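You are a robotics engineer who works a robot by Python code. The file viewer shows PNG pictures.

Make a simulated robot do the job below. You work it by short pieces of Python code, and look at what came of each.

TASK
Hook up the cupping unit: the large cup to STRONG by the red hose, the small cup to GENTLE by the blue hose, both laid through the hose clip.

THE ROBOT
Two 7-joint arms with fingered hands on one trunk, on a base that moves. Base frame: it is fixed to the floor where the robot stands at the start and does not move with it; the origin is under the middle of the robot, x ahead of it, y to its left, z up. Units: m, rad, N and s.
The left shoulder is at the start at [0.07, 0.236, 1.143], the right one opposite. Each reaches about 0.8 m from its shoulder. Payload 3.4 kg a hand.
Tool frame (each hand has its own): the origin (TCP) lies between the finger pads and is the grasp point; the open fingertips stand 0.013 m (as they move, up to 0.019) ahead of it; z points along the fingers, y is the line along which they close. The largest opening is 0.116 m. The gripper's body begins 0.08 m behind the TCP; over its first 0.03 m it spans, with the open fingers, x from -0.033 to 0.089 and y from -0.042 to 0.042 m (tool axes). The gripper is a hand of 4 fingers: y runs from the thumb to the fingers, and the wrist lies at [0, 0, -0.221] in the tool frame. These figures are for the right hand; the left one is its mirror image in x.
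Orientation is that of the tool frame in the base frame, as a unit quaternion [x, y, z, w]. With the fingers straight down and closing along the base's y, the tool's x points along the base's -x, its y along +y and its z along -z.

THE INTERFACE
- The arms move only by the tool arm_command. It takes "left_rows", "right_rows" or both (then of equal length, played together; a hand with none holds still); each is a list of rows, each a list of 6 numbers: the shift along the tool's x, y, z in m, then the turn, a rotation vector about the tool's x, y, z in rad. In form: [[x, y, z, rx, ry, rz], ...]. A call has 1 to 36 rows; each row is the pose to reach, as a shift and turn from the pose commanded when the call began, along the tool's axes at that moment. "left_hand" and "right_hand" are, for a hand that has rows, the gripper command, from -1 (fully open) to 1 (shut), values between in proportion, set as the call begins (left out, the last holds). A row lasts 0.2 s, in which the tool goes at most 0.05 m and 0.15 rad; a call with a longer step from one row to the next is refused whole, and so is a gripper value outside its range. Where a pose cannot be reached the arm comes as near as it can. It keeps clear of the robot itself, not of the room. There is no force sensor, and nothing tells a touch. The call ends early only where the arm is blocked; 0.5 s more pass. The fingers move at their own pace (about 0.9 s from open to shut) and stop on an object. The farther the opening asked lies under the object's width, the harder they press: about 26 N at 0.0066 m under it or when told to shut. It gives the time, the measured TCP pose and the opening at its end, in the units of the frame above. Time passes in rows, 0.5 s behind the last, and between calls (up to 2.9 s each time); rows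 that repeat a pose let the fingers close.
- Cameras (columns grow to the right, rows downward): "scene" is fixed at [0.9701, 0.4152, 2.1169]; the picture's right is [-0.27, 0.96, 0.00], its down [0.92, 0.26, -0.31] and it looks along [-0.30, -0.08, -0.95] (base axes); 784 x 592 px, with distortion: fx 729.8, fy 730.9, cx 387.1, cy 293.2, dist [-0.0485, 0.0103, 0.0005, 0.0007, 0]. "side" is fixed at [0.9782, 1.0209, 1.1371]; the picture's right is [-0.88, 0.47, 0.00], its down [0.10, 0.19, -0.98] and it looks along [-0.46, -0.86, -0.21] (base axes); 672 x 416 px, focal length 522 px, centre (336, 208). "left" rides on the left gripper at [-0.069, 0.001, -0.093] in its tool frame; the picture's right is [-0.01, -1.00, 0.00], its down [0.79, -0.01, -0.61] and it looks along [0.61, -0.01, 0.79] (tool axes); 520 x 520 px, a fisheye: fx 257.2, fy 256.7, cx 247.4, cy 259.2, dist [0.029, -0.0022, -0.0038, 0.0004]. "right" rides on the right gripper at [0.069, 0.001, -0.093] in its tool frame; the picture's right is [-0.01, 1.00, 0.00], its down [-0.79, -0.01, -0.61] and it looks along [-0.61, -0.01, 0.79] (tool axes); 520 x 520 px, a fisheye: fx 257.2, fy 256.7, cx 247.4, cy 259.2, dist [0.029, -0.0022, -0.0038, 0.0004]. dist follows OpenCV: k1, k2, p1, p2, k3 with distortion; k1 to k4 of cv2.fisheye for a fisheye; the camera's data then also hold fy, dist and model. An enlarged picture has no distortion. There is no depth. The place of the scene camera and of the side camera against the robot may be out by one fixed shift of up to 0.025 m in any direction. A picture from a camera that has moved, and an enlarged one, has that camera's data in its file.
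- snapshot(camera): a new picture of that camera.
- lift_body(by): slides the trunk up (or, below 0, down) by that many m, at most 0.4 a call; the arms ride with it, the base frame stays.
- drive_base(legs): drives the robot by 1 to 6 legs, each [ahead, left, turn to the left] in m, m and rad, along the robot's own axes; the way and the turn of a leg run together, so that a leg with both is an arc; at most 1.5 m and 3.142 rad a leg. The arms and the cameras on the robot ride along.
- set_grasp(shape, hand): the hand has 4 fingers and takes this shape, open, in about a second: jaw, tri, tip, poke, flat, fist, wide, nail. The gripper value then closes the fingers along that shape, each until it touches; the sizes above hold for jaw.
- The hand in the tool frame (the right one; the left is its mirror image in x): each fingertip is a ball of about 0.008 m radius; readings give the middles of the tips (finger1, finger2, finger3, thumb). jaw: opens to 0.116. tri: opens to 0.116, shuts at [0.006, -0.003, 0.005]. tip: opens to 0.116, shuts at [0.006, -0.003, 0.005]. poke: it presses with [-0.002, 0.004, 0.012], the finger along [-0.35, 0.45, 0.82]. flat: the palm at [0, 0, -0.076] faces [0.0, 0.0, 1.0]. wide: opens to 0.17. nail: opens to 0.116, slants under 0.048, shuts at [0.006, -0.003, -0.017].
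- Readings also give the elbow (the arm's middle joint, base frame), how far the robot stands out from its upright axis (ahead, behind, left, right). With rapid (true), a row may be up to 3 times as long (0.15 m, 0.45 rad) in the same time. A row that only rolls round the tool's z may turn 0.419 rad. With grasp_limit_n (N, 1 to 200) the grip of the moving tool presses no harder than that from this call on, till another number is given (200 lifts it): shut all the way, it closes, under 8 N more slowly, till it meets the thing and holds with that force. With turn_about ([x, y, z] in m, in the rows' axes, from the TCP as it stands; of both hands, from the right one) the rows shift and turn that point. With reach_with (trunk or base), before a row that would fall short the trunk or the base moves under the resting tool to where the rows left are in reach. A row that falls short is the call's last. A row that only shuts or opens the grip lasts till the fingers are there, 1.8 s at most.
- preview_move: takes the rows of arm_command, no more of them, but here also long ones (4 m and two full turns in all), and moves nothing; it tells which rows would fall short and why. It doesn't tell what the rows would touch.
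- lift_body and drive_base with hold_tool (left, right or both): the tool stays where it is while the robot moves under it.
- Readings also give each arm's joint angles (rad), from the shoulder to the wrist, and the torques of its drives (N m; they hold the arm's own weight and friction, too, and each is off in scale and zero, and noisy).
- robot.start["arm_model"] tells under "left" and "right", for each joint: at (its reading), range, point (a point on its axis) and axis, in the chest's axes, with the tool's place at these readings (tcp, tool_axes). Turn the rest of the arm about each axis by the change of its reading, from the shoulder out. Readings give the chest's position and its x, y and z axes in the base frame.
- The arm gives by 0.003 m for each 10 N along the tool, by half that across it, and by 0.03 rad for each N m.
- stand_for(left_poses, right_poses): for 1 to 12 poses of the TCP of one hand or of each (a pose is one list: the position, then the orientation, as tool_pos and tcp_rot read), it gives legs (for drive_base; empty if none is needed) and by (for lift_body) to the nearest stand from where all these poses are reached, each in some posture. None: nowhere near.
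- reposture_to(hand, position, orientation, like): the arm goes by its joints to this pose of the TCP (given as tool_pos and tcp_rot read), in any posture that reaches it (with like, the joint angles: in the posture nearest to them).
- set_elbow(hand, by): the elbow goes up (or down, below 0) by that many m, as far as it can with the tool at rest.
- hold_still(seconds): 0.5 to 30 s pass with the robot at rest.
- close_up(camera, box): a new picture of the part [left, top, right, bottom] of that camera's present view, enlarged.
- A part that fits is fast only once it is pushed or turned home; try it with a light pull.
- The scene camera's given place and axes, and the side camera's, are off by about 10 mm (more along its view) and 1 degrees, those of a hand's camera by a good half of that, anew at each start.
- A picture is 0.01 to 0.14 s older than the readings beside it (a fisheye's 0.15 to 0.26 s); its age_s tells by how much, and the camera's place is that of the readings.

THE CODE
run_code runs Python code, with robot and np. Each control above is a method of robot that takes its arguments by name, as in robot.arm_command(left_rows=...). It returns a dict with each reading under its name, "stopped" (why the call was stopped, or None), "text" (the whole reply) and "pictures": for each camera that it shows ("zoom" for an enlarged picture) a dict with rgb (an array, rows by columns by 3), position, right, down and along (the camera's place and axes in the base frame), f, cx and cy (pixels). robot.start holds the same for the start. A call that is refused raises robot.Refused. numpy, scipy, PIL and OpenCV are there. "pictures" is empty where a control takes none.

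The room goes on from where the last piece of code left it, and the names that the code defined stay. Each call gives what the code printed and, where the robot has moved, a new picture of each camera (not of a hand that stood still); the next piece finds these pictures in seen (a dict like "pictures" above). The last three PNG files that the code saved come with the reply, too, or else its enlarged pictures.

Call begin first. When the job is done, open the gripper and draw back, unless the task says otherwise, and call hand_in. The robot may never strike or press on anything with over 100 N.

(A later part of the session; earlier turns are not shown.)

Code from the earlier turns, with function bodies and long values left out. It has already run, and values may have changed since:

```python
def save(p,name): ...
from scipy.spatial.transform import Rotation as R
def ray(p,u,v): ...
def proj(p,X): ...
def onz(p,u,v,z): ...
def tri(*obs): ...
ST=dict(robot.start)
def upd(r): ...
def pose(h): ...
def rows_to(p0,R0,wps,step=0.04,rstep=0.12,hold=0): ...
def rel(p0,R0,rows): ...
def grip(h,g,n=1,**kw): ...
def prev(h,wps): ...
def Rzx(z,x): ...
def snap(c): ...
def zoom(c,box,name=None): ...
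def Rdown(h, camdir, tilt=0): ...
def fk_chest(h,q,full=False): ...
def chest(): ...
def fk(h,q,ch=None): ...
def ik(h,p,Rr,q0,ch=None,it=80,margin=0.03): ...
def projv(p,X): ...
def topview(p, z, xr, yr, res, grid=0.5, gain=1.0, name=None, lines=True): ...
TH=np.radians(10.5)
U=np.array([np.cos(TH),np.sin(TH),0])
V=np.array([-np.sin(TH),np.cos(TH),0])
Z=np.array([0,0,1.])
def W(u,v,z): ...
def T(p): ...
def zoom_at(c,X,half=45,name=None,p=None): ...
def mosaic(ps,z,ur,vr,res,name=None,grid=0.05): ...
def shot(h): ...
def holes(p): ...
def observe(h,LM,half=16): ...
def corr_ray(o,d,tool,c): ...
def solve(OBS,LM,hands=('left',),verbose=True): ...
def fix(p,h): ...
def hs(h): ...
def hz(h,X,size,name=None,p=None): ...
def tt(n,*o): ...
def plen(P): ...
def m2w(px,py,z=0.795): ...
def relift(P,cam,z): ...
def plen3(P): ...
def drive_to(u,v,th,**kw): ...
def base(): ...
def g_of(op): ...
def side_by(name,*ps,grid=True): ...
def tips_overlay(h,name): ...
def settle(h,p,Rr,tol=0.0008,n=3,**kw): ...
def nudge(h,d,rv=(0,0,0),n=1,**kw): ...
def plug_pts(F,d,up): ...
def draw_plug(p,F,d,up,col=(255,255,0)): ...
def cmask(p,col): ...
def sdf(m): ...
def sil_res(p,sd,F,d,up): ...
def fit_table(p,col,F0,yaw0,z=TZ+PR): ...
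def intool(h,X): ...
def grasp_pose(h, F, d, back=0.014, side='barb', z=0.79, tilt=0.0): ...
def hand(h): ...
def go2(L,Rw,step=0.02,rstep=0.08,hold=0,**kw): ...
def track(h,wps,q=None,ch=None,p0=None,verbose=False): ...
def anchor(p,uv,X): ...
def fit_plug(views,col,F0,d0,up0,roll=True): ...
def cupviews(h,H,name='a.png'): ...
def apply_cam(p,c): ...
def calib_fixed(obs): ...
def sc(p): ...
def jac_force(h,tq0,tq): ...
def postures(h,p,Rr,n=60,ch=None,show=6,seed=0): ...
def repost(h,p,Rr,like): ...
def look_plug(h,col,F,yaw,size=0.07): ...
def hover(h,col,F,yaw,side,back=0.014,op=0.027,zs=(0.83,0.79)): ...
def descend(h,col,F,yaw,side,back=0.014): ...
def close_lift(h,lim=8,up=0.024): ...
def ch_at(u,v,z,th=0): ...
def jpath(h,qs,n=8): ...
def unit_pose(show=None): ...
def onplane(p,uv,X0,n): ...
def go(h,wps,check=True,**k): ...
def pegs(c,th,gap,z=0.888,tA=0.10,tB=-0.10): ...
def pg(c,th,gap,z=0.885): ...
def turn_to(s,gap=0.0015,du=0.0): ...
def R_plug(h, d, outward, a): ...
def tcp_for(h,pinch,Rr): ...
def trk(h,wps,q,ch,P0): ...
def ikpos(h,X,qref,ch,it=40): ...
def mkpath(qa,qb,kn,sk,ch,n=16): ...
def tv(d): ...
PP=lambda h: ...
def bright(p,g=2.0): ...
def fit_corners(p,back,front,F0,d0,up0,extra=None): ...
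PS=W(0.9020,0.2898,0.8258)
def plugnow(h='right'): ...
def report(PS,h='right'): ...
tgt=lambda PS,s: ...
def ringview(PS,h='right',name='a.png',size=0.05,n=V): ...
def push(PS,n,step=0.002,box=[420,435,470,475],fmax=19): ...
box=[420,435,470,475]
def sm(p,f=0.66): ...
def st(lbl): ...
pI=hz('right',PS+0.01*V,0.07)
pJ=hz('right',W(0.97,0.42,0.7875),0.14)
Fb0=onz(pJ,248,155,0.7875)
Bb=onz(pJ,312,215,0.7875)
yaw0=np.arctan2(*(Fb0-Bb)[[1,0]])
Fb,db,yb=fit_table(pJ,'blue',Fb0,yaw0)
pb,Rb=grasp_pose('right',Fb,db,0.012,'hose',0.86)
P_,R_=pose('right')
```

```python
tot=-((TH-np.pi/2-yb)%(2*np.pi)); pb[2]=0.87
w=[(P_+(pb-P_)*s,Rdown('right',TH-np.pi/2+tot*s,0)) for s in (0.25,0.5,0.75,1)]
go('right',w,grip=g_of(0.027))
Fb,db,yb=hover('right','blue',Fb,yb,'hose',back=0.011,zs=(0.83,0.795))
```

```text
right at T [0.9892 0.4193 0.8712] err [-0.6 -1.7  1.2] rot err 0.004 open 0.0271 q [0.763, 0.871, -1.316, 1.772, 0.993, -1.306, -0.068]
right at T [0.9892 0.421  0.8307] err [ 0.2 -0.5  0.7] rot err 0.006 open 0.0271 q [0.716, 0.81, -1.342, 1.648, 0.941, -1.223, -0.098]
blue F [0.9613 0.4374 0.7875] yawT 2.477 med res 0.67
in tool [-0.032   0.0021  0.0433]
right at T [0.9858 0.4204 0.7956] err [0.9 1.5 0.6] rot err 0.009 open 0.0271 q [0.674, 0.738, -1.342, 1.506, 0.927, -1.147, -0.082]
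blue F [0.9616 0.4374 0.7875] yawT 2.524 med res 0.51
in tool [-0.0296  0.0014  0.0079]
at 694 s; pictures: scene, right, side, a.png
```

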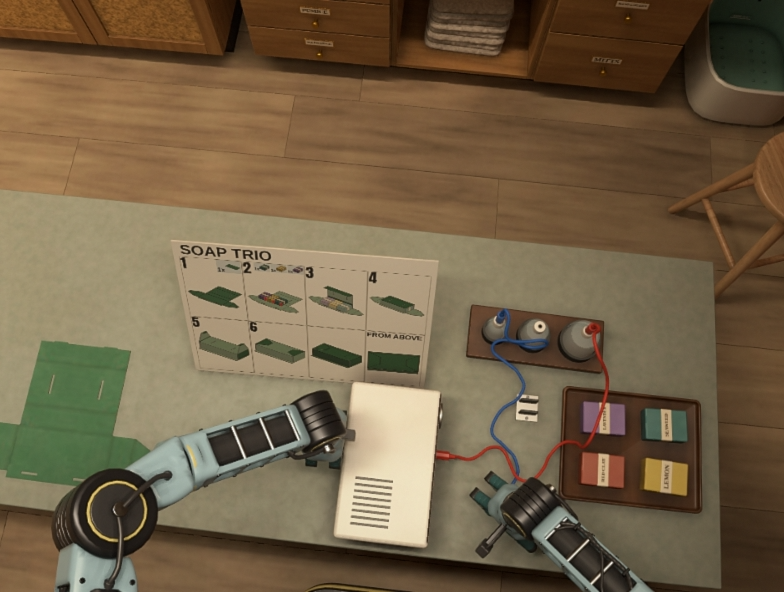

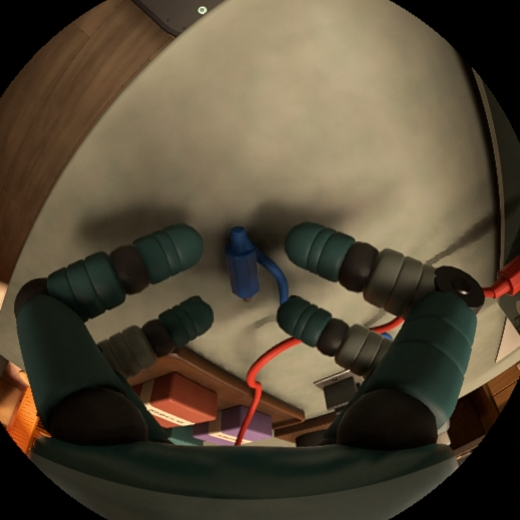

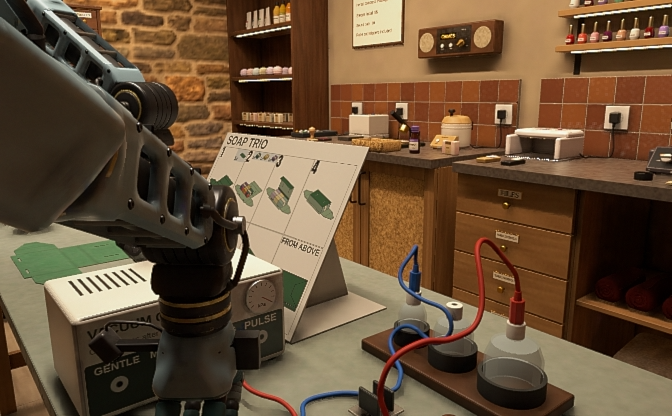

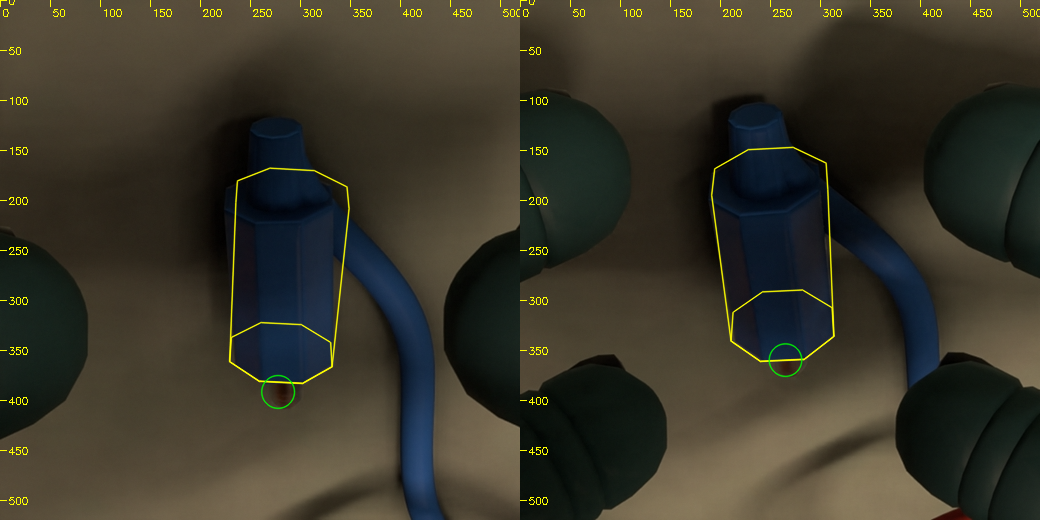

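```python
yb=TH+2.55; db=np.array([np.cos(yb),np.sin(yb),0])
pb,Rb=grasp_pose('right',Fb,db,0.009,'hose',0.778)
go('right',[(pb,Rb)],step=0.005,hold=1)
hand('right')
Sw=Fb-0.036*db
w=[]
for a in np.linspace(0.1,0.7,7):
    Q=R.from_rotvec(-a*Z); w.append((Sw+Q.apply(pb-Sw),Q*Rb))
go('right',w,step=0.005,rstep=0.05)
hand('right')
pK=hz('right',Sw+R.from_rotvec(-0.6*Z).apply(0.02*db),0.09); side_by('a.png',bright(pK,1.6))
```

```text
right at T [0.9828 0.4218 0.7783] err [-2.1 -0.1  0.3] rot err 0.01 open 0.0271 q [0.667, 0.696, -1.363, 1.426, 0.904, -1.107, -0.155]
right T [0.9828 0.4218 0.7783] open 0.0271 tips [[19.4, 22.0, -17.4], [-18.8, 21.1, -16.3], [-18.8, -22.5, -16.8], [20.1, -22.1, -17.6]] tq [10.57, 2.04, 4.29, 1.92, 0.0, -0.09, -0.12]
right at T [0.9914 0.4239 0.7788] err [ 2.  -1.1  0.8] rot err 0.007 open 0.0272 q [0.579, 0.707, -1.253, 1.457, 0.864, -1.143, 0.496]
right T [0.9914 0.4239 0.7788] open 0.0272 tips [[19.4, 22.0, -17.4], [-19.0, 22.0, -16.7], [-18.8, -22.5, -16.8], [20.1, -22.1, -17.6]] tq [9.3, 2.77, 4.81, 2.37, 0.08, -0.08, -0.07]
at 699 s; pictures: scene, right, side, a.png
```

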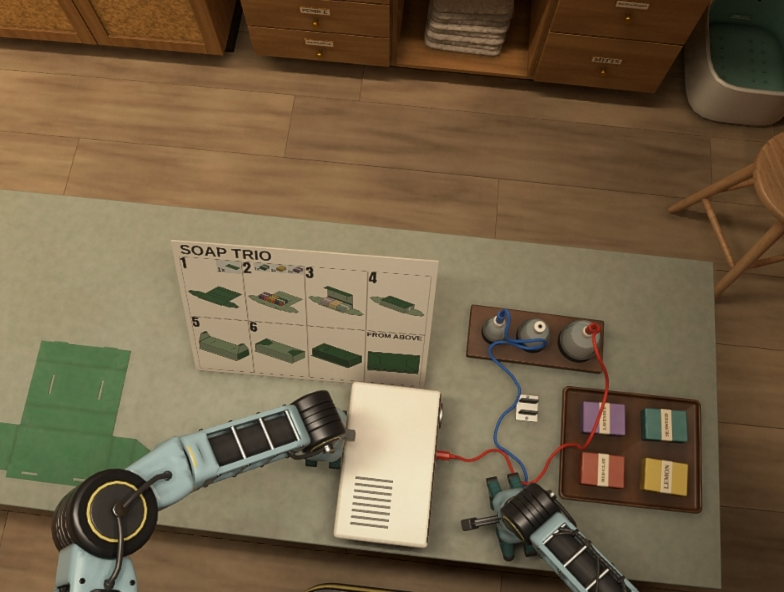

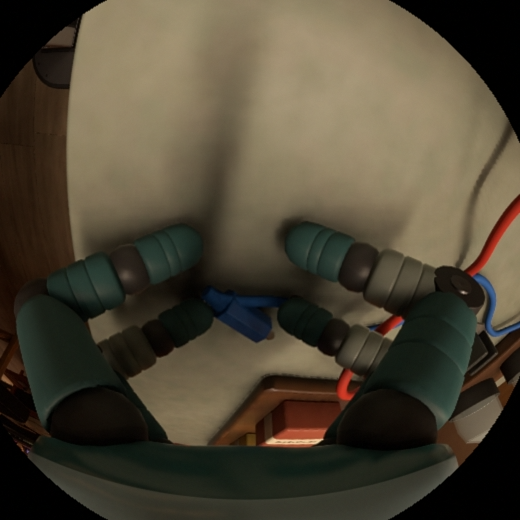

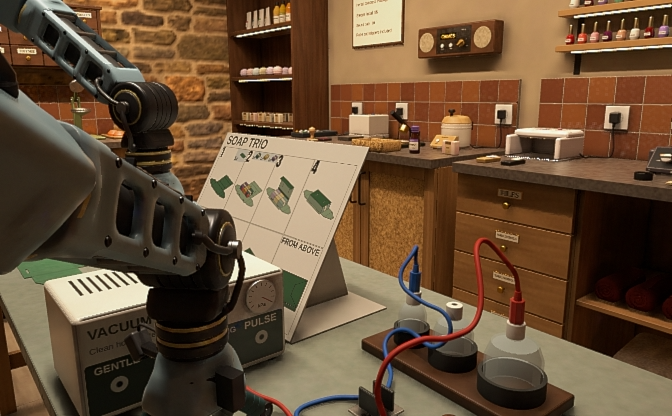

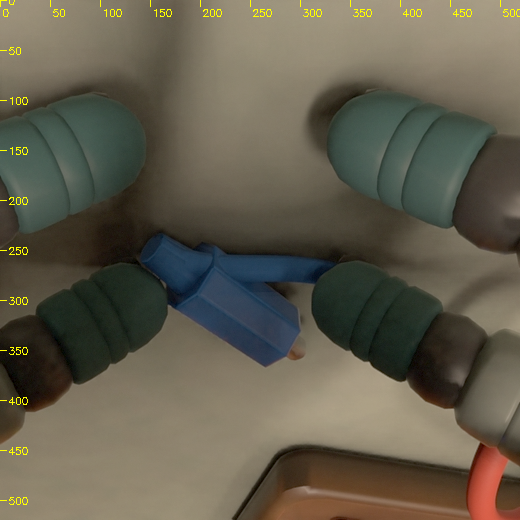

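```python
nudge('right',0.012*Z,n=3); nudge('right',0.05*Z,n=3)
P_,R_=pose('right')
pK=hz('right',W(0.98,0.45,0.787),0.16); side_by('a.png',bright(pK,1.6))
```

```text
at 701 s; pictures: scene, right, side, a.png
```

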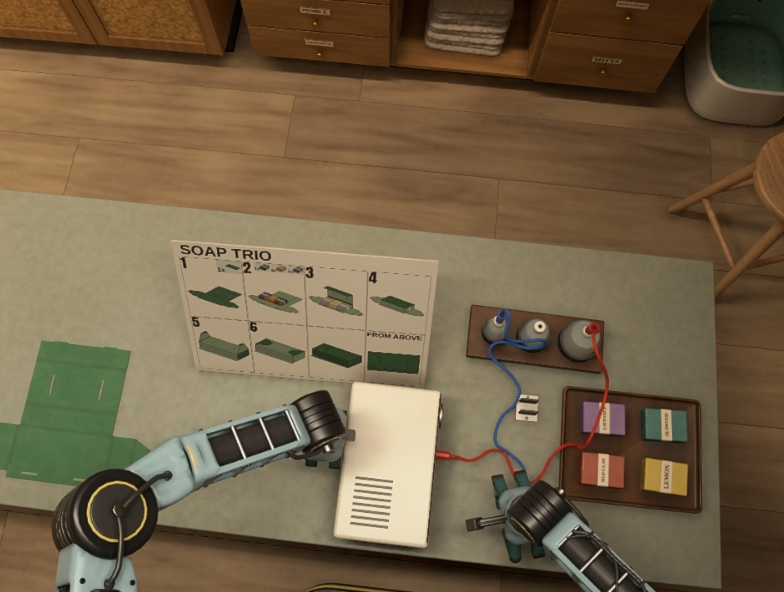

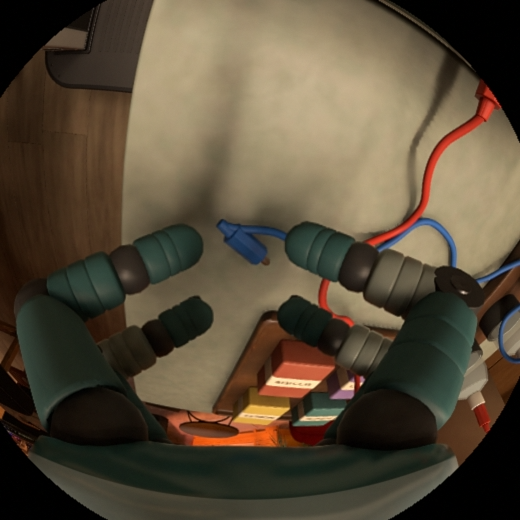

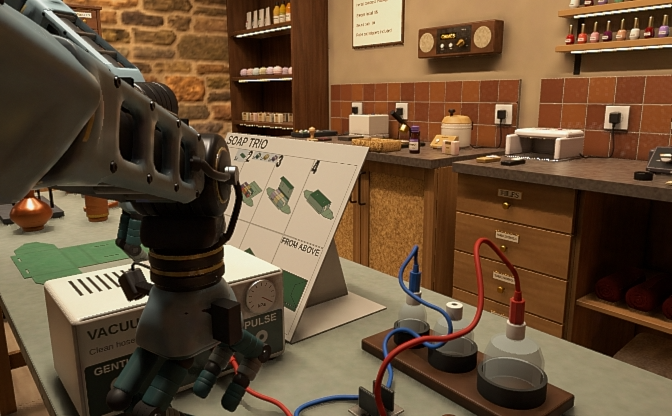

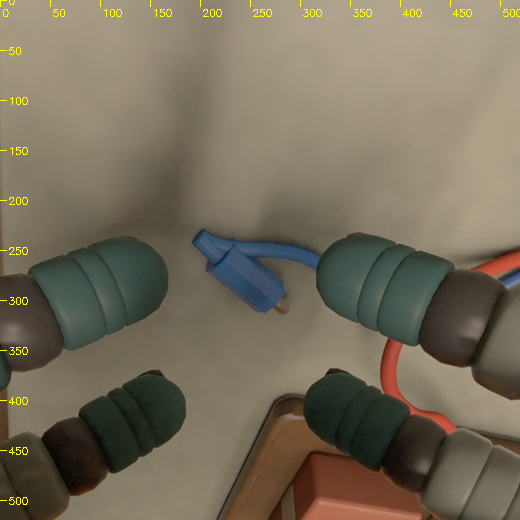

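```python
go('right',[(P_+0.03*Z,R_)])
upd(robot.set_grasp(shape='poke',hand='right')); hand('right')
pK=hz('right',W(0.98,0.45,0.787),0.16); side_by('a.png',bright(pK,1.6))
```

```text
right at T [0.993  0.4245 0.8684] err [ 1.1 -0.6 -0. ] rot err 0.0 open 0.0272 q [0.639, 0.859, -1.175, 1.772, 0.934, -1.349, 0.576]
right T [0.9932 0.4245 0.8684] open 0.0 tips [[19.5, 11.1, -18.9], [-18.7, 11.0, -19.0], [-18.6, -10.8, -19.7], [2.0, 1.3, 5.7]] tq [9.7, 3.17, 5.29, 2.57, 0.05, -0.02, -0.11]
at 703 s; pictures: scene, right, side, a.png
```

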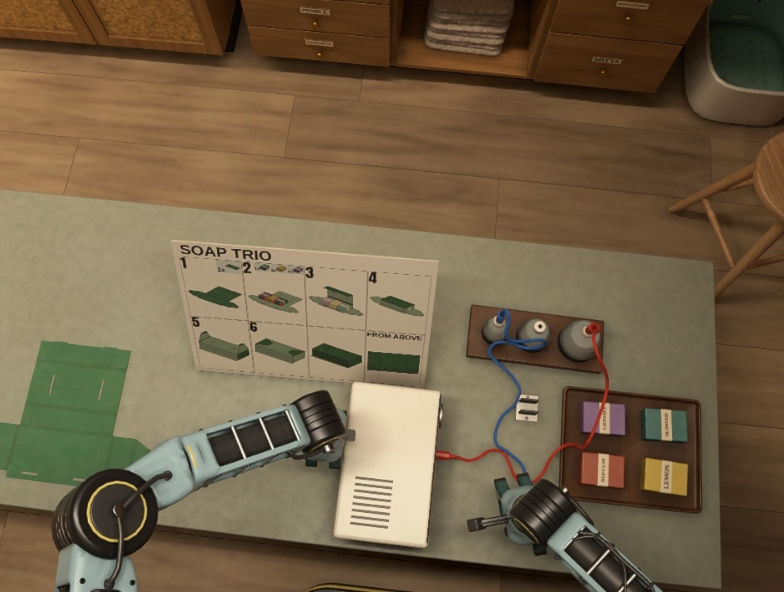

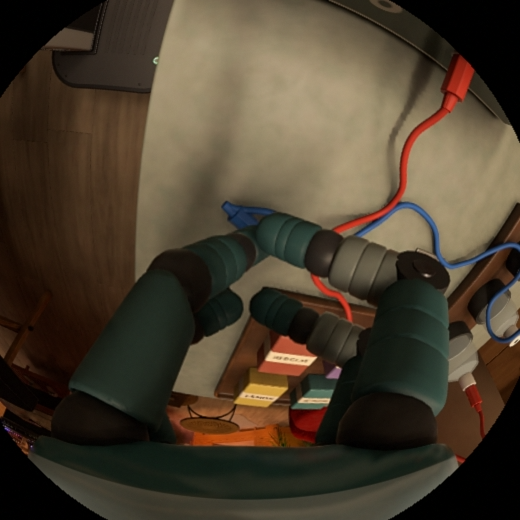

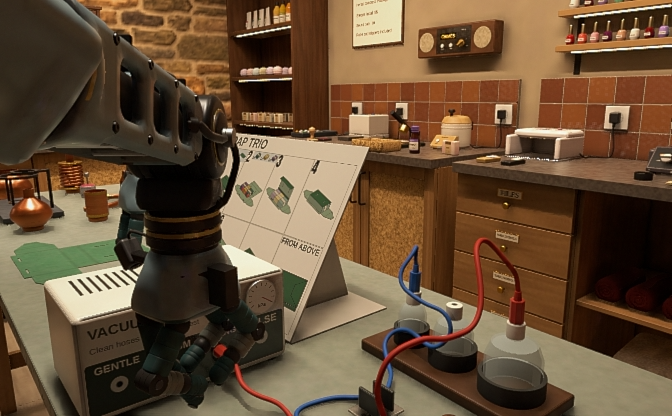

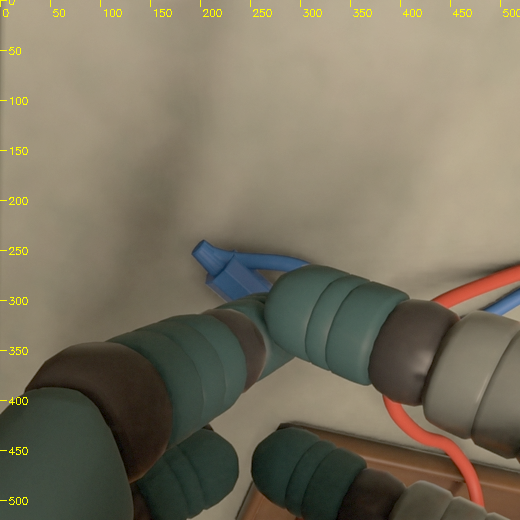

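```python
P_,R_=pose('right')
go('right',[(W(0.985,0.485,0.85),R_)],hold=2)
pK=hz('right',W(0.98,0.45,0.787),0.12); side_by('a.png',bright(pK,1.6))
```

```text
right at T [0.9807 0.4836 0.8489] err [-4.3 -1.4 -1.1] rot err 0.0 open 0.0 q [0.611, 0.939, -1.145, 1.663, 0.998, -1.246, 0.408]
at 704 s; pictures: scene, right, side, a.png
```

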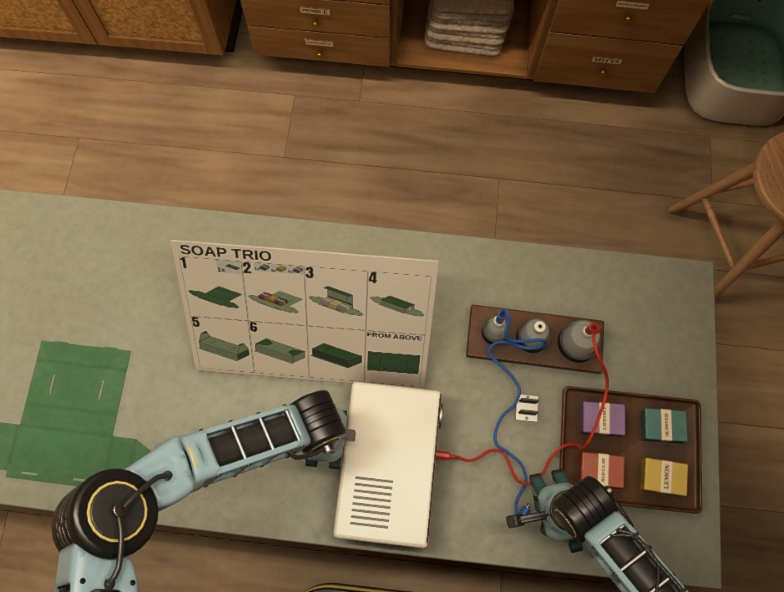

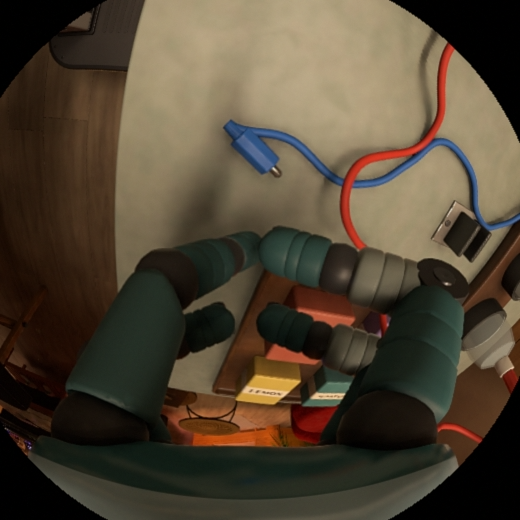

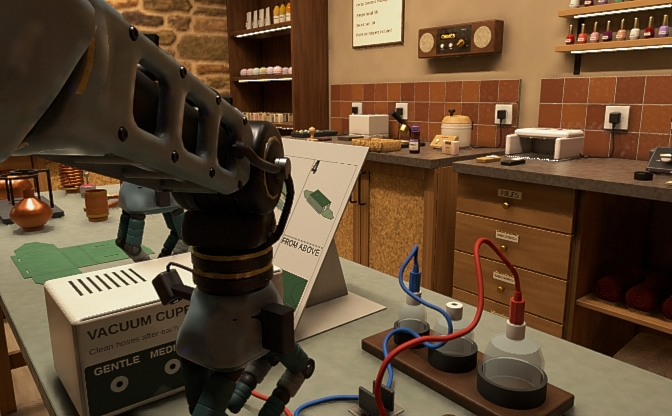

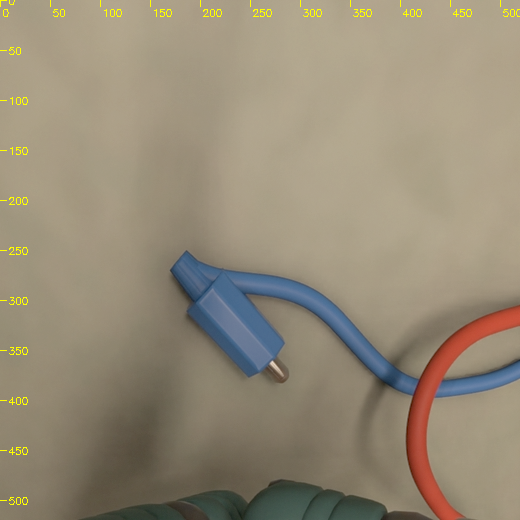

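```python
Fb0=onz(pK,267,359,0.7875); Bb=onz(pK,205,292,0.7875); yaw0=np.arctan2(*(Fb0-Bb)[[1,0]])
Fb,db,yb=fit_table(pK,'blue',Fb0,yaw0); Sw=Fb-0.036*db; print('swivel',T(Sw))
for uv in ((260,283),(300,291),(330,315),(360,350),(390,378)):
    X=onz(pK,*uv,0.783); r_=T(X)-T(Sw); print(T(X),'r',round(np.hypot(*r_[:2])*1000,1),'ang',round(np.degrees(np.arctan2(r_[1],r_[0]))%360))
print('red',T(onz(pK,420,420,0.795)),T(onz(pK,420,420,0.785)))
S0=onz(pK,305,352,0.7895); r_=T(S0)-T(Sw); print('start',T(S0),np.hypot(*r_[:2]),np.degrees(np.arctan2(r_[1],r_[0])))
```

```text
blue F [0.9721 0.4587 0.7875] yawT 2.58 med res 0.47
swivel [1.0026 0.4395 0.7875]
[0.9794 0.44   0.783 ] r 23.2 ang 179
[0.9675 0.4388 0.783 ] r 35.1 ang 181
[0.9565 0.4424 0.783 ] r 46.1 ang 176
[0.9435 0.4493 0.783 ] r 59.8 ang 171
[0.9305 0.4546 0.783 ] r 73.6 ang 168
red [0.9204 0.4613 0.795 ] [0.9151 0.4642 0.785 ]
start [0.9613 0.453  0.7895] 0.04338225946137771 161.9496708728254
at 704 s; pictures: none, as the robot has not moved
```

```python
P_,R_=pose('right'); tipo=np.array(ST['right_fingertips'][3])
def pk(r_,ang,z): 
    X=Sw+r_*W(np.cos(np.radians(ang)),np.sin(np.radians(ang)),0); X[2]=z; return (X-R_.apply(tipo),R_)
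go('right',[pk(0.048,160.5,0.82)],step=0.02,hold=1)
go('right',[pk(0.048,160.5,0.7905)],step=0.006,hold=1); hand('right')
p1=hz('right',Fb,0.10)
go('right',[pk(0.044,148,0.7905),pk(0.040,135,0.7905),pk(0.039,120,0.7905),pk(0.039,105,0.7905),pk(0.039,90,0.7905),pk(0.039,75,0.7905)],step=0.004)
p2=hz('right',Sw+0.02*V,0.10)
go('right',[pk(0.043,88,0.792),pk(0.043,88,0.84),(W(0.99,0.485,0.85),R_)],step=0.012,hold=1)
pK=hz('right',Sw+0.02*V,0.12); side_by('a.png',bright(p1,1.6),bright(p2,1.6),bright(pK,1.6))
```

```text
right at T [0.9604 0.4575 0.8251] err [ 2.5 -0.1  0.2] rot err 0.004 open 0.0 q [0.654, 0.792, -1.19, 1.497, 0.97, -1.229, 0.4]
right at T [0.9559 0.4576 0.7965] err [-2.  -0.1  1.1] rot err 0.004 open 0.0 q [0.632, 0.731, -1.201, 1.382, 0.946, -1.159, 0.363]
right T [0.9559 0.4576 0.7965] open 0.0 tips [[18.8, 13.2, -21.0], [-18.6, 11.9, -20.5], [-19.4, -12.1, -20.9], [1.8, 1.1, 4.9]] tq [9.92, 2.79, 4.66, 2.3, -0.01, 0.08, -0.08]
right at T [1.0131 0.4812 0.7958] err [-0.1  2.   0.4] rot err 0.007 open 0.0 q [0.515, 0.913, -1.199, 1.611, 0.908, -1.107, 0.449]
right at T [0.9908 0.4849 0.8505] err [ 0.8 -0.1  0.5] rot err 0.004 open 0.0 q [0.618, 0.969, -1.175, 1.696, 1.007, -1.23, 0.431]
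at 713 s; pictures: scene, right, side, a.png
```

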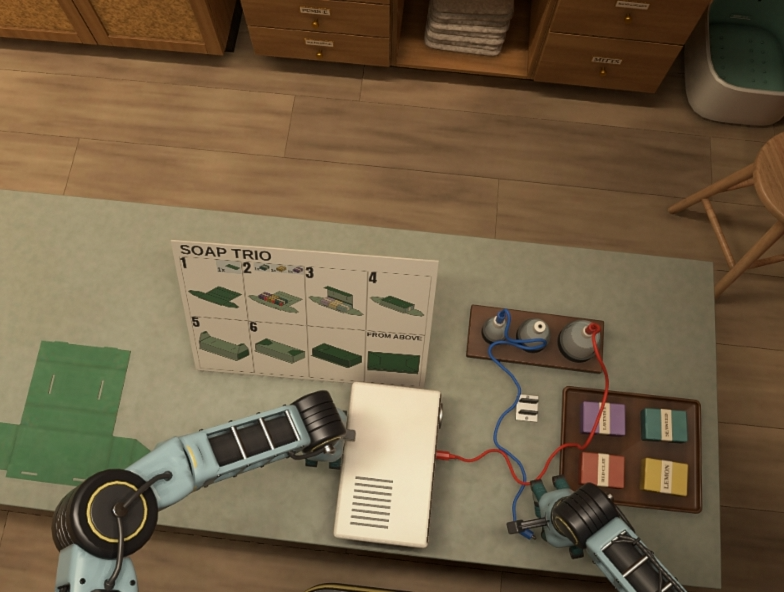

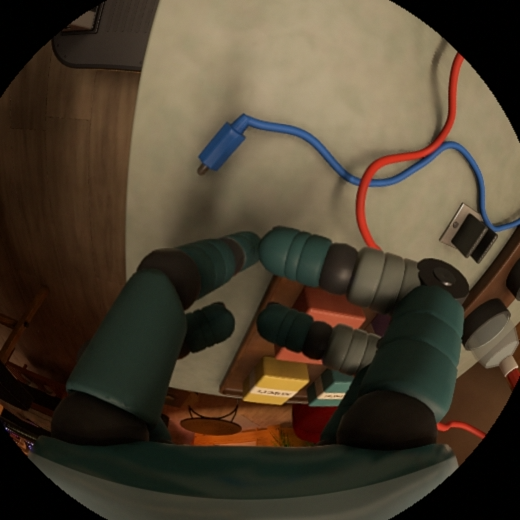

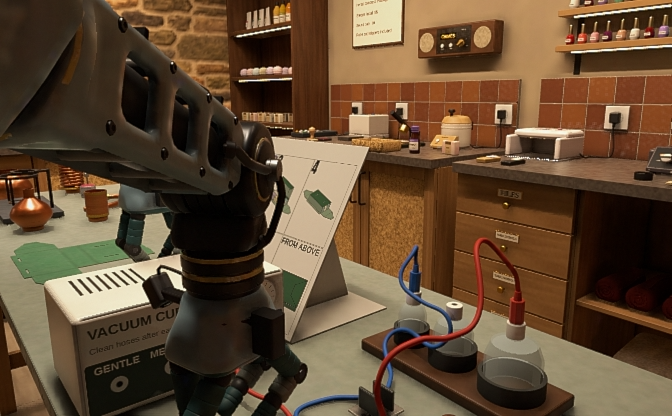

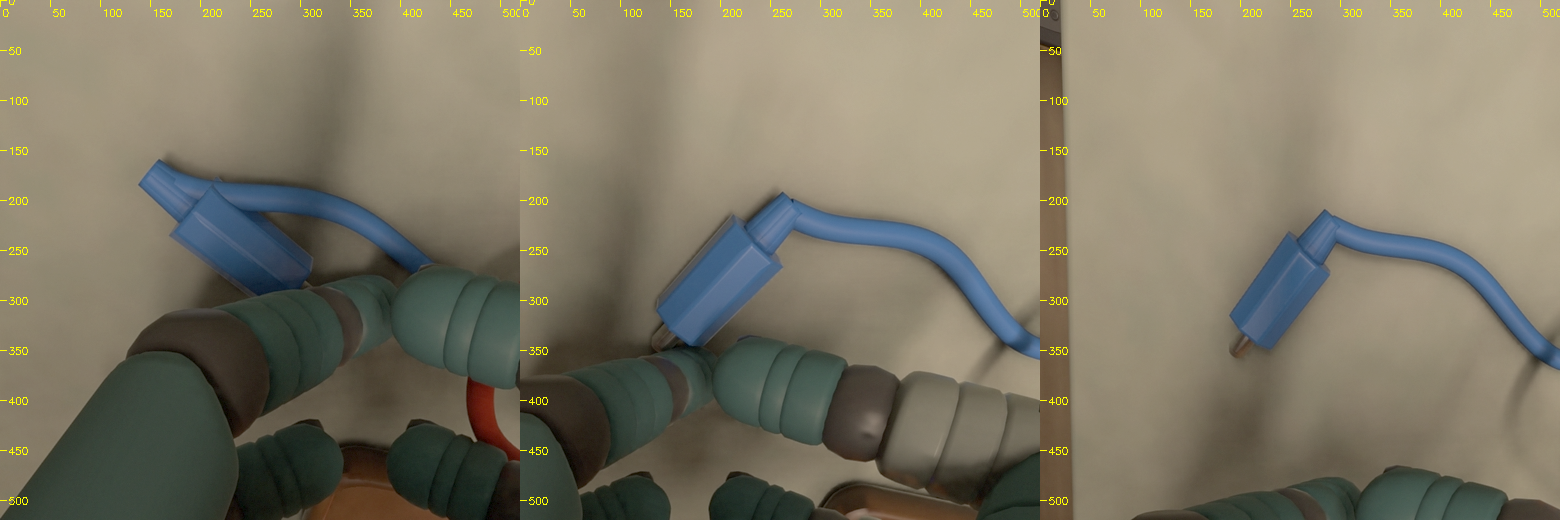

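```python
Fb0=onz(pK,211,332,0.7875); Bb=onz(pK,270,251,0.7875); yaw0=np.arctan2(*(Fb0-Bb)[[1,0]])
Fb,db,yb=fit_table(pK,'blue',Fb0,yaw0)
pb,Rb=grasp_pose('right',Fb,db,0.017,'hose',0.86)
go('right',[(pb,Rb)])
upd(robot.set_grasp(shape='nail',hand='right'))
Fb,db,yb=hover('right','blue',Fb,yb,'hose',back=0.017,zs=(0.83,0.79))
```

```text
blue F [1.0176 0.4682 0.7875] yawT 1.149 med res 0.33
right at T [1.0026 0.4367 0.8584] err [-0.3  1.4 -1.6] rot err 0.0 open 0.0 q [0.534, 0.876, -1.086, 1.789, 0.89, -1.349, 1.248]
right at T [1.0038 0.4337 0.8298] err [ 0.9 -1.6 -0.2] rot err 0.0 open 0.0331 q [0.508, 0.829, -1.107, 1.705, 0.85, -1.29, 1.229]
blue F [1.018  0.4693 0.7875] yawT 1.122 med res 0.33
in tool [-0.0382  0.0016  0.0423]
right at T [1.0025 0.4378 0.7922] err [0.2 1.  2.2] rot err 0.004 open 0.027 q [0.499, 0.768, -1.152, 1.56, 0.822, -1.194, 1.22]
blue F [1.0191 0.4695 0.7875] yawT 1.157 med res 0.46
in tool [-0.0357 -0.0013  0.0048]
at 719 s; pictures: scene, right, side, a.png
```

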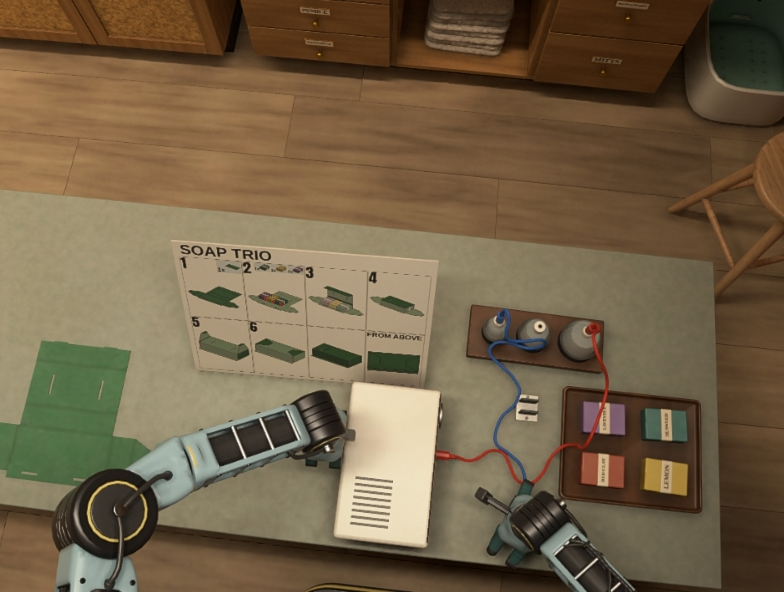

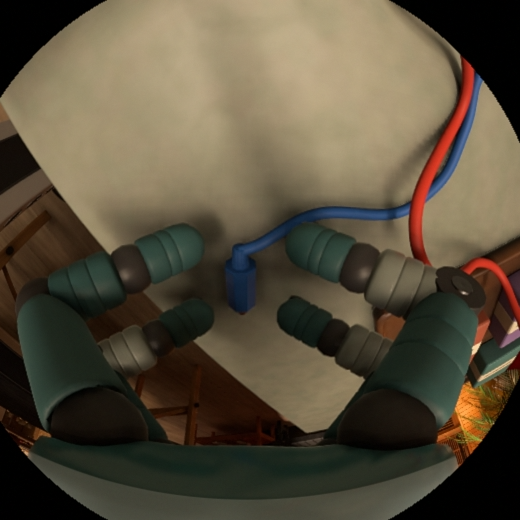

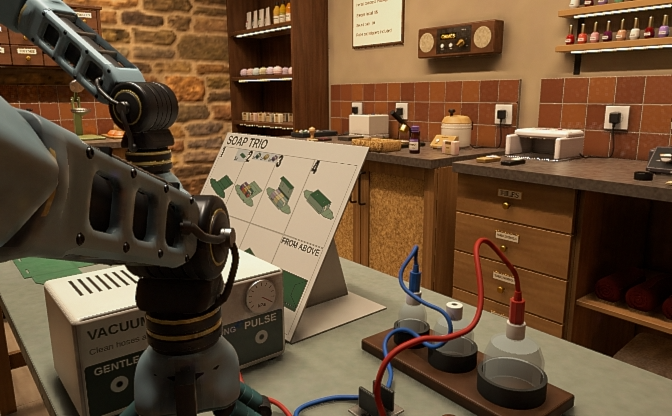

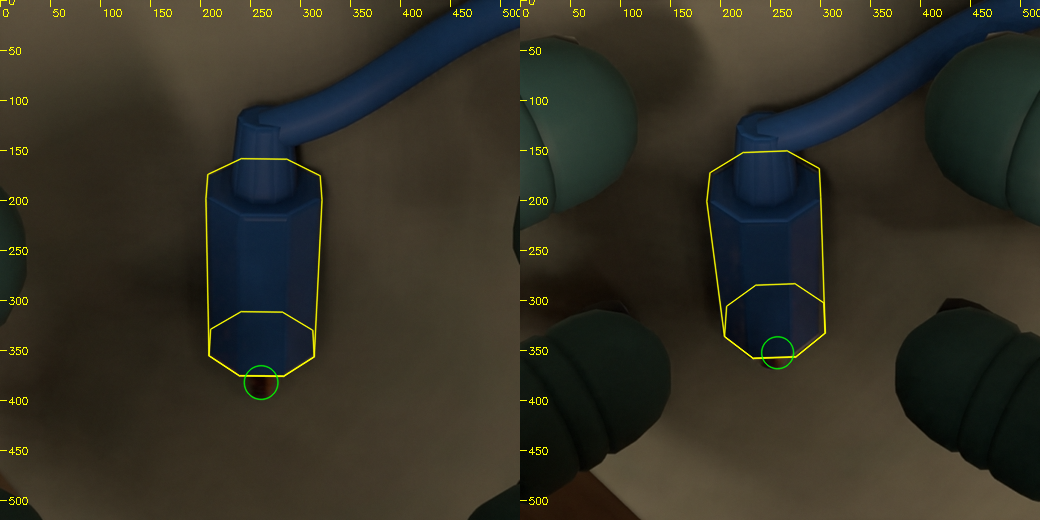

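```python
grip('right',g_of(0.022),3)
Fb,db,yb=descend('right','blue',Fb,yb,'hose',back=0.0175)
```

```text
blue F [1.0171 0.4683 0.7875] yawT 1.186 med res 0.83
right T [1.0015 0.4353 0.7723] open 0.0213 tips [[18.9, 19.2, -17.1], [-19.8, 18.6, -18.5], [-18.9, -19.2, -17.4], [18.7, -18.8, -16.9]] tq [9.41, 2.71, 4.16, 2.42, 0.04, 0.15, -0.13]
right T [1.0014 0.4351 0.7719] open 0.0221 tips [[19.7, 18.4, -18.1], [-19.8, 18.6, -18.5], [-18.9, -19.9, -18.8], [18.8, -18.8, -17.8]] tq [6.77, 3.33, 3.19, 2.04, 0.21, -0.2, -0.09]
blue F [1.0141 0.4606 0.7875] yawT 1.065 med res 0.93
in tool [-0.0286 -0.0022 -0.0154]
at 722 s; pictures: scene, right, side, a.png
```

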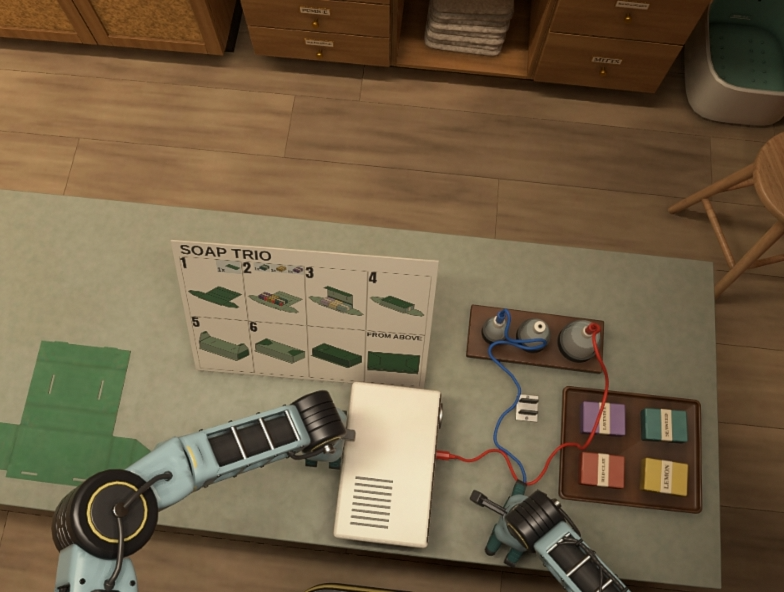

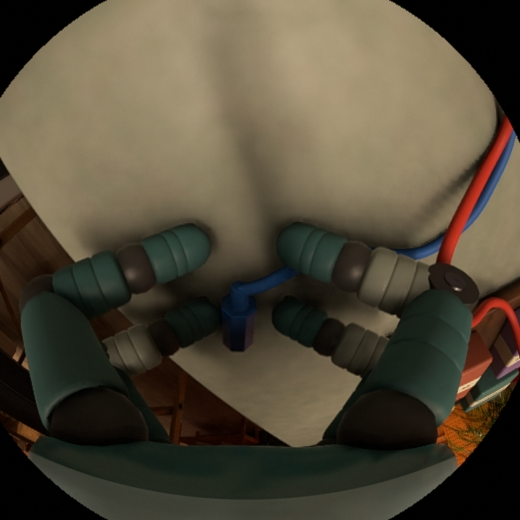

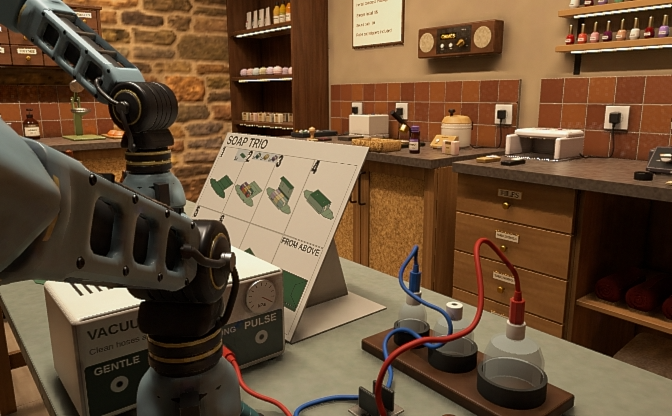

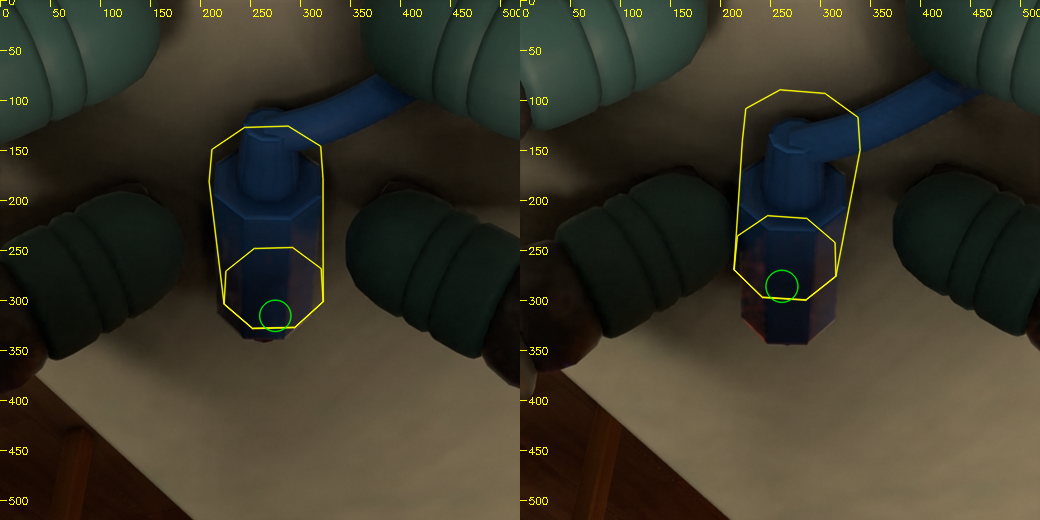

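```python
pL=hz('right',PP('right'),0.06); side_by('a.png',bright(pL,2.2))
Fb=W(1.0186,0.4694,0.7875); yb=TH+1.14; db=np.array([np.cos(yb),np.sin(yb),0])
side_by('a.png',bright(pL,2.2),draw_plug(bright(pL,2.2),Fb,db,Z)); print(intool('right',Fb))
```

```text
[-0.0384 -0.0031 -0.0154]
at 722 s; pictures: a.png
```

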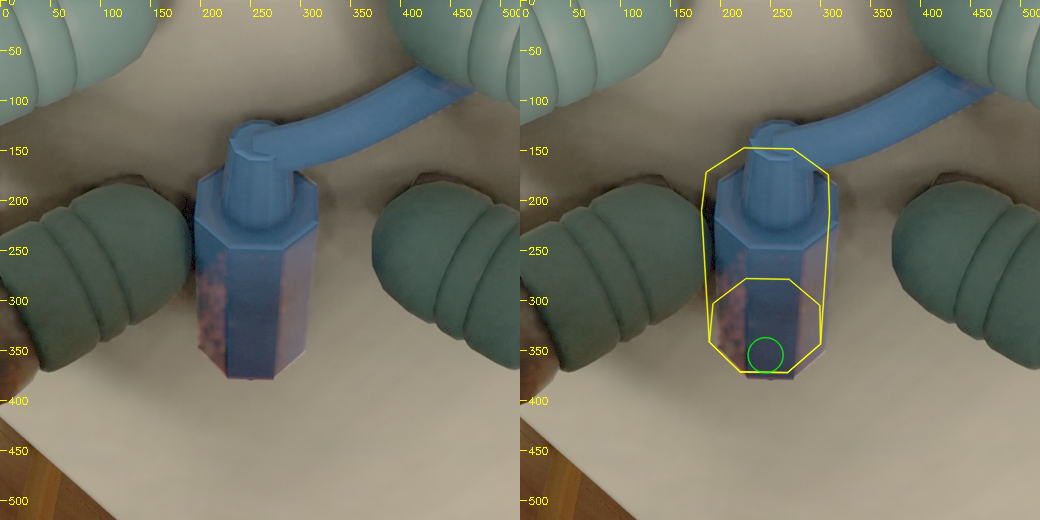

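```python
P_,R_=pose('right')
nudge('right',0.008*Z,n=2)
nudge('right',R_.apply([-0.003,-0.002,0]),n=2)
print(T(pose('right')[0]),R_.inv().apply(pose('right')[0]-P_)*1000)
nudge('right',-0.0075*Z,n=3); hand('right'); print(R_.inv().apply(pose('right')[0]-P_)*1000)
pL=hz('right',PP('right'),0.06)
side_by('a.png',bright(pL,2.2),draw_plug(bright(pL,2.2),Fb+0.0015*db,db,Z)); print(intool('right',Fb+0.0015*db))
```

```text
[1.0043 0.436  0.7771] [-1.9438 -2.3602 -5.1905]
right T [1.0042 0.4364 0.771 ] open 0.0221 tips [[18.7, 19.0, -18.1], [-19.8, 18.6, -18.5], [-18.3, -18.7, -17.7], [19.2, -17.6, -18.1]] tq [8.13, 2.48, 3.69, 1.95, 0.06, 0.13, -0.09]
[-2.2812 -2.1852  0.9116]
[-0.0375 -0.001  -0.0163]
at 726 s; pictures: scene, side, a.png
```

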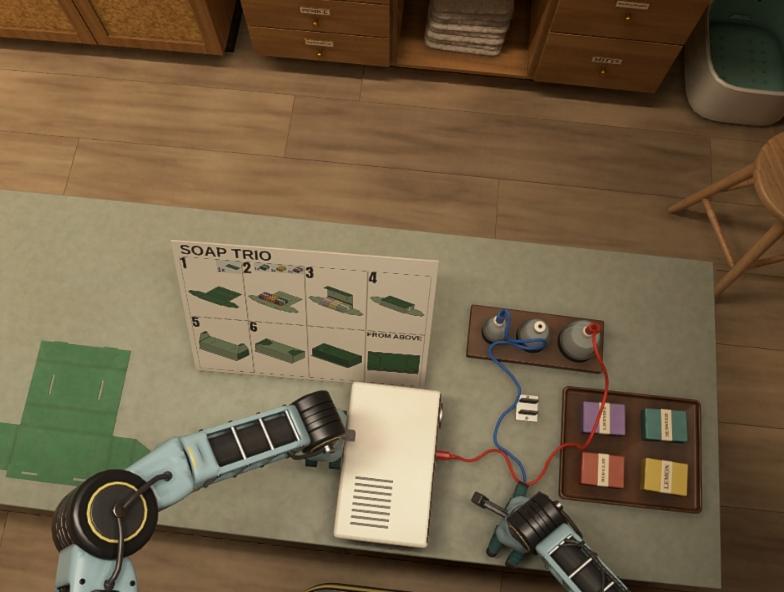

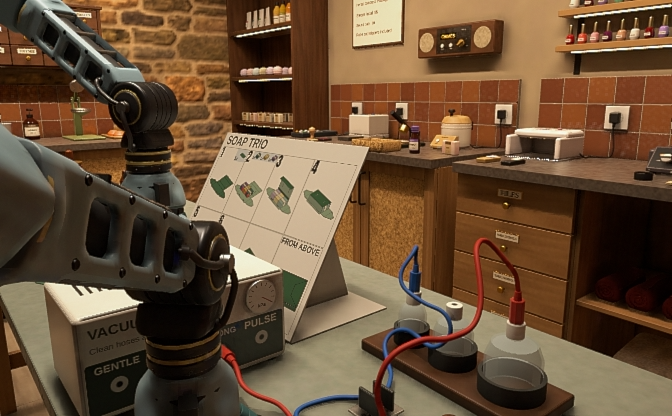

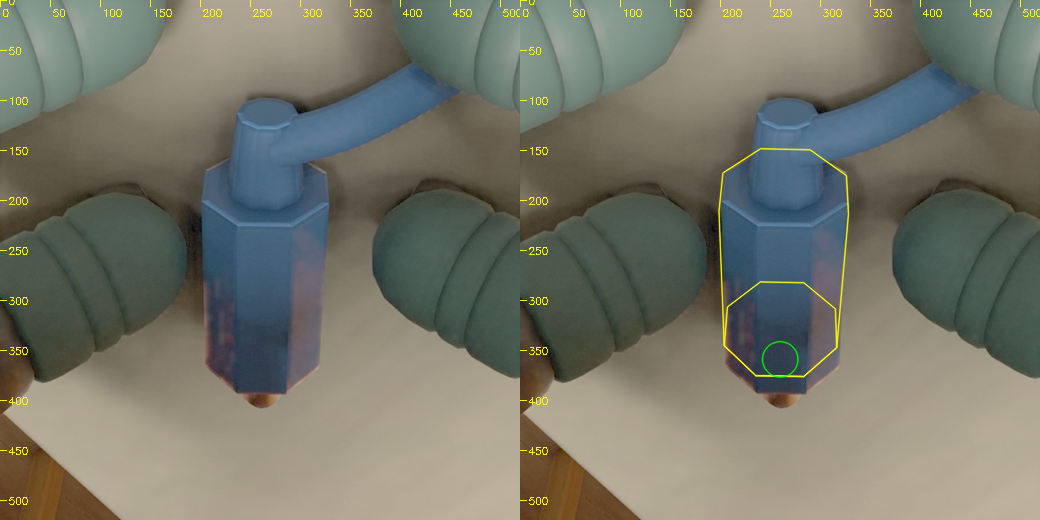

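```python
nudge('right',0.008*Z,n=2)
p1=hz('right',PP('right')-0.006*Z,0.06)
nudge('right',R_.apply([0.003,-0.0005,0]),n=2)
print(T(pose('right')[0]),R_.inv().apply(pose('right')[0]-P_)*1000)
nudge('right',-0.007*Z,n=3); hand('right'); print(R_.inv().apply(pose('right')[0]-P_)*1000)
pL=hz('right',PP('right'),0.06)
side_by('a.png',draw_plug(bright(p1,2.2),Fb+0.0015*db,db,Z),draw_plug(bright(pL,2.2),Fb+0.0015*db,db,Z)); print(intool('right',Fb+0.0015*db))
```

```text
[1.0025 0.4338 0.7774] [ 0.7649 -1.5895 -5.5053]
right T [1.0031 0.4322 0.7716] open 0.0219 tips [[18.9, 19.6, -16.5], [-19.8, 18.6, -18.5], [-18.3, -18.7, -17.7], [18.8, -18.6, -17.0]] tq [7.93, 2.38, 3.57, 1.95, 0.15, 0.12, -0.14]
[ 2.0079 -2.6582  0.2872]
[-0.0418 -0.0004 -0.0158]
at 728 s; pictures: scene, right, side, a.png
```

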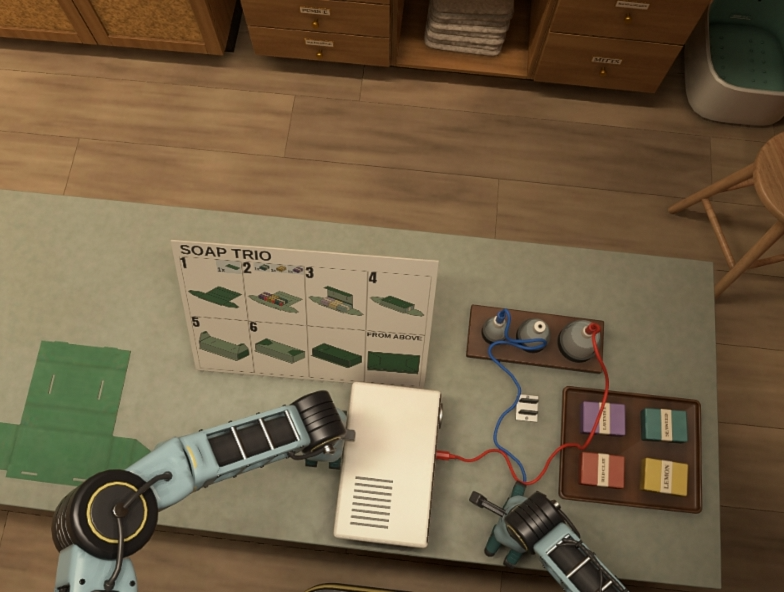

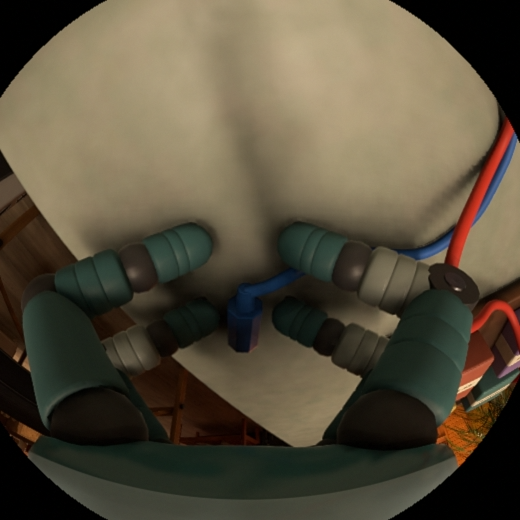

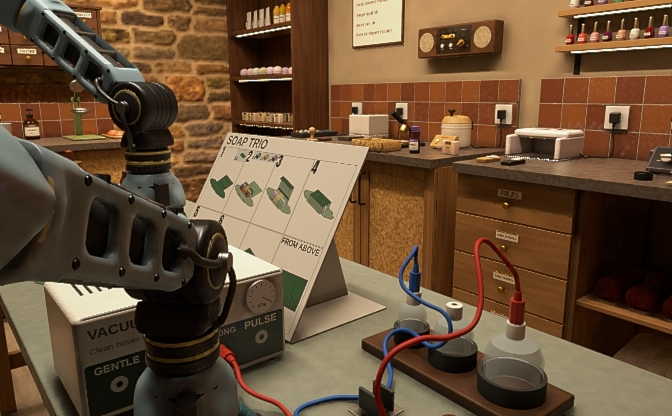

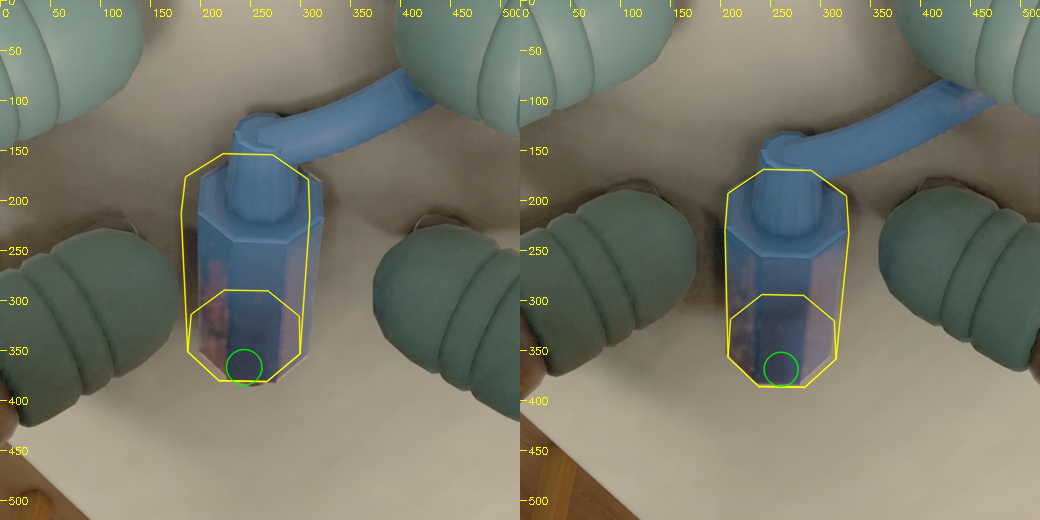

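```python
nudge('right',0.005*Z+R_.apply([-0.001,0,0]),n=1)
nudge('right',R_.apply([-0.0015,0,0])-0.0045*Z,n=2); hand('right'); print(R_.inv().apply(pose('right')[0]-P_)*1000)
pL=hz('right',PP('right'),0.06)
side_by('a.png',bright(pL,2.2),draw_plug(bright(pL,2.2),Fb+0.0015*db,db,Z)); print(intool('right',Fb+0.0015*db))
```

```text
right T [1.0039 0.4366 0.7721] open 0.0224 tips [[18.9, 19.6, -16.5], [-19.8, 18.6, -18.5], [-18.3, -18.7, -17.7], [18.8, -18.6, -17.0]] tq [8.55, 3.55, 4.23, 2.33, 0.06, -0.02, -0.1]
[-2.3049 -1.7726 -0.188 ]
[-0.0375 -0.0014 -0.0153]
at 730 s; pictures: scene, right, side, a.png
```

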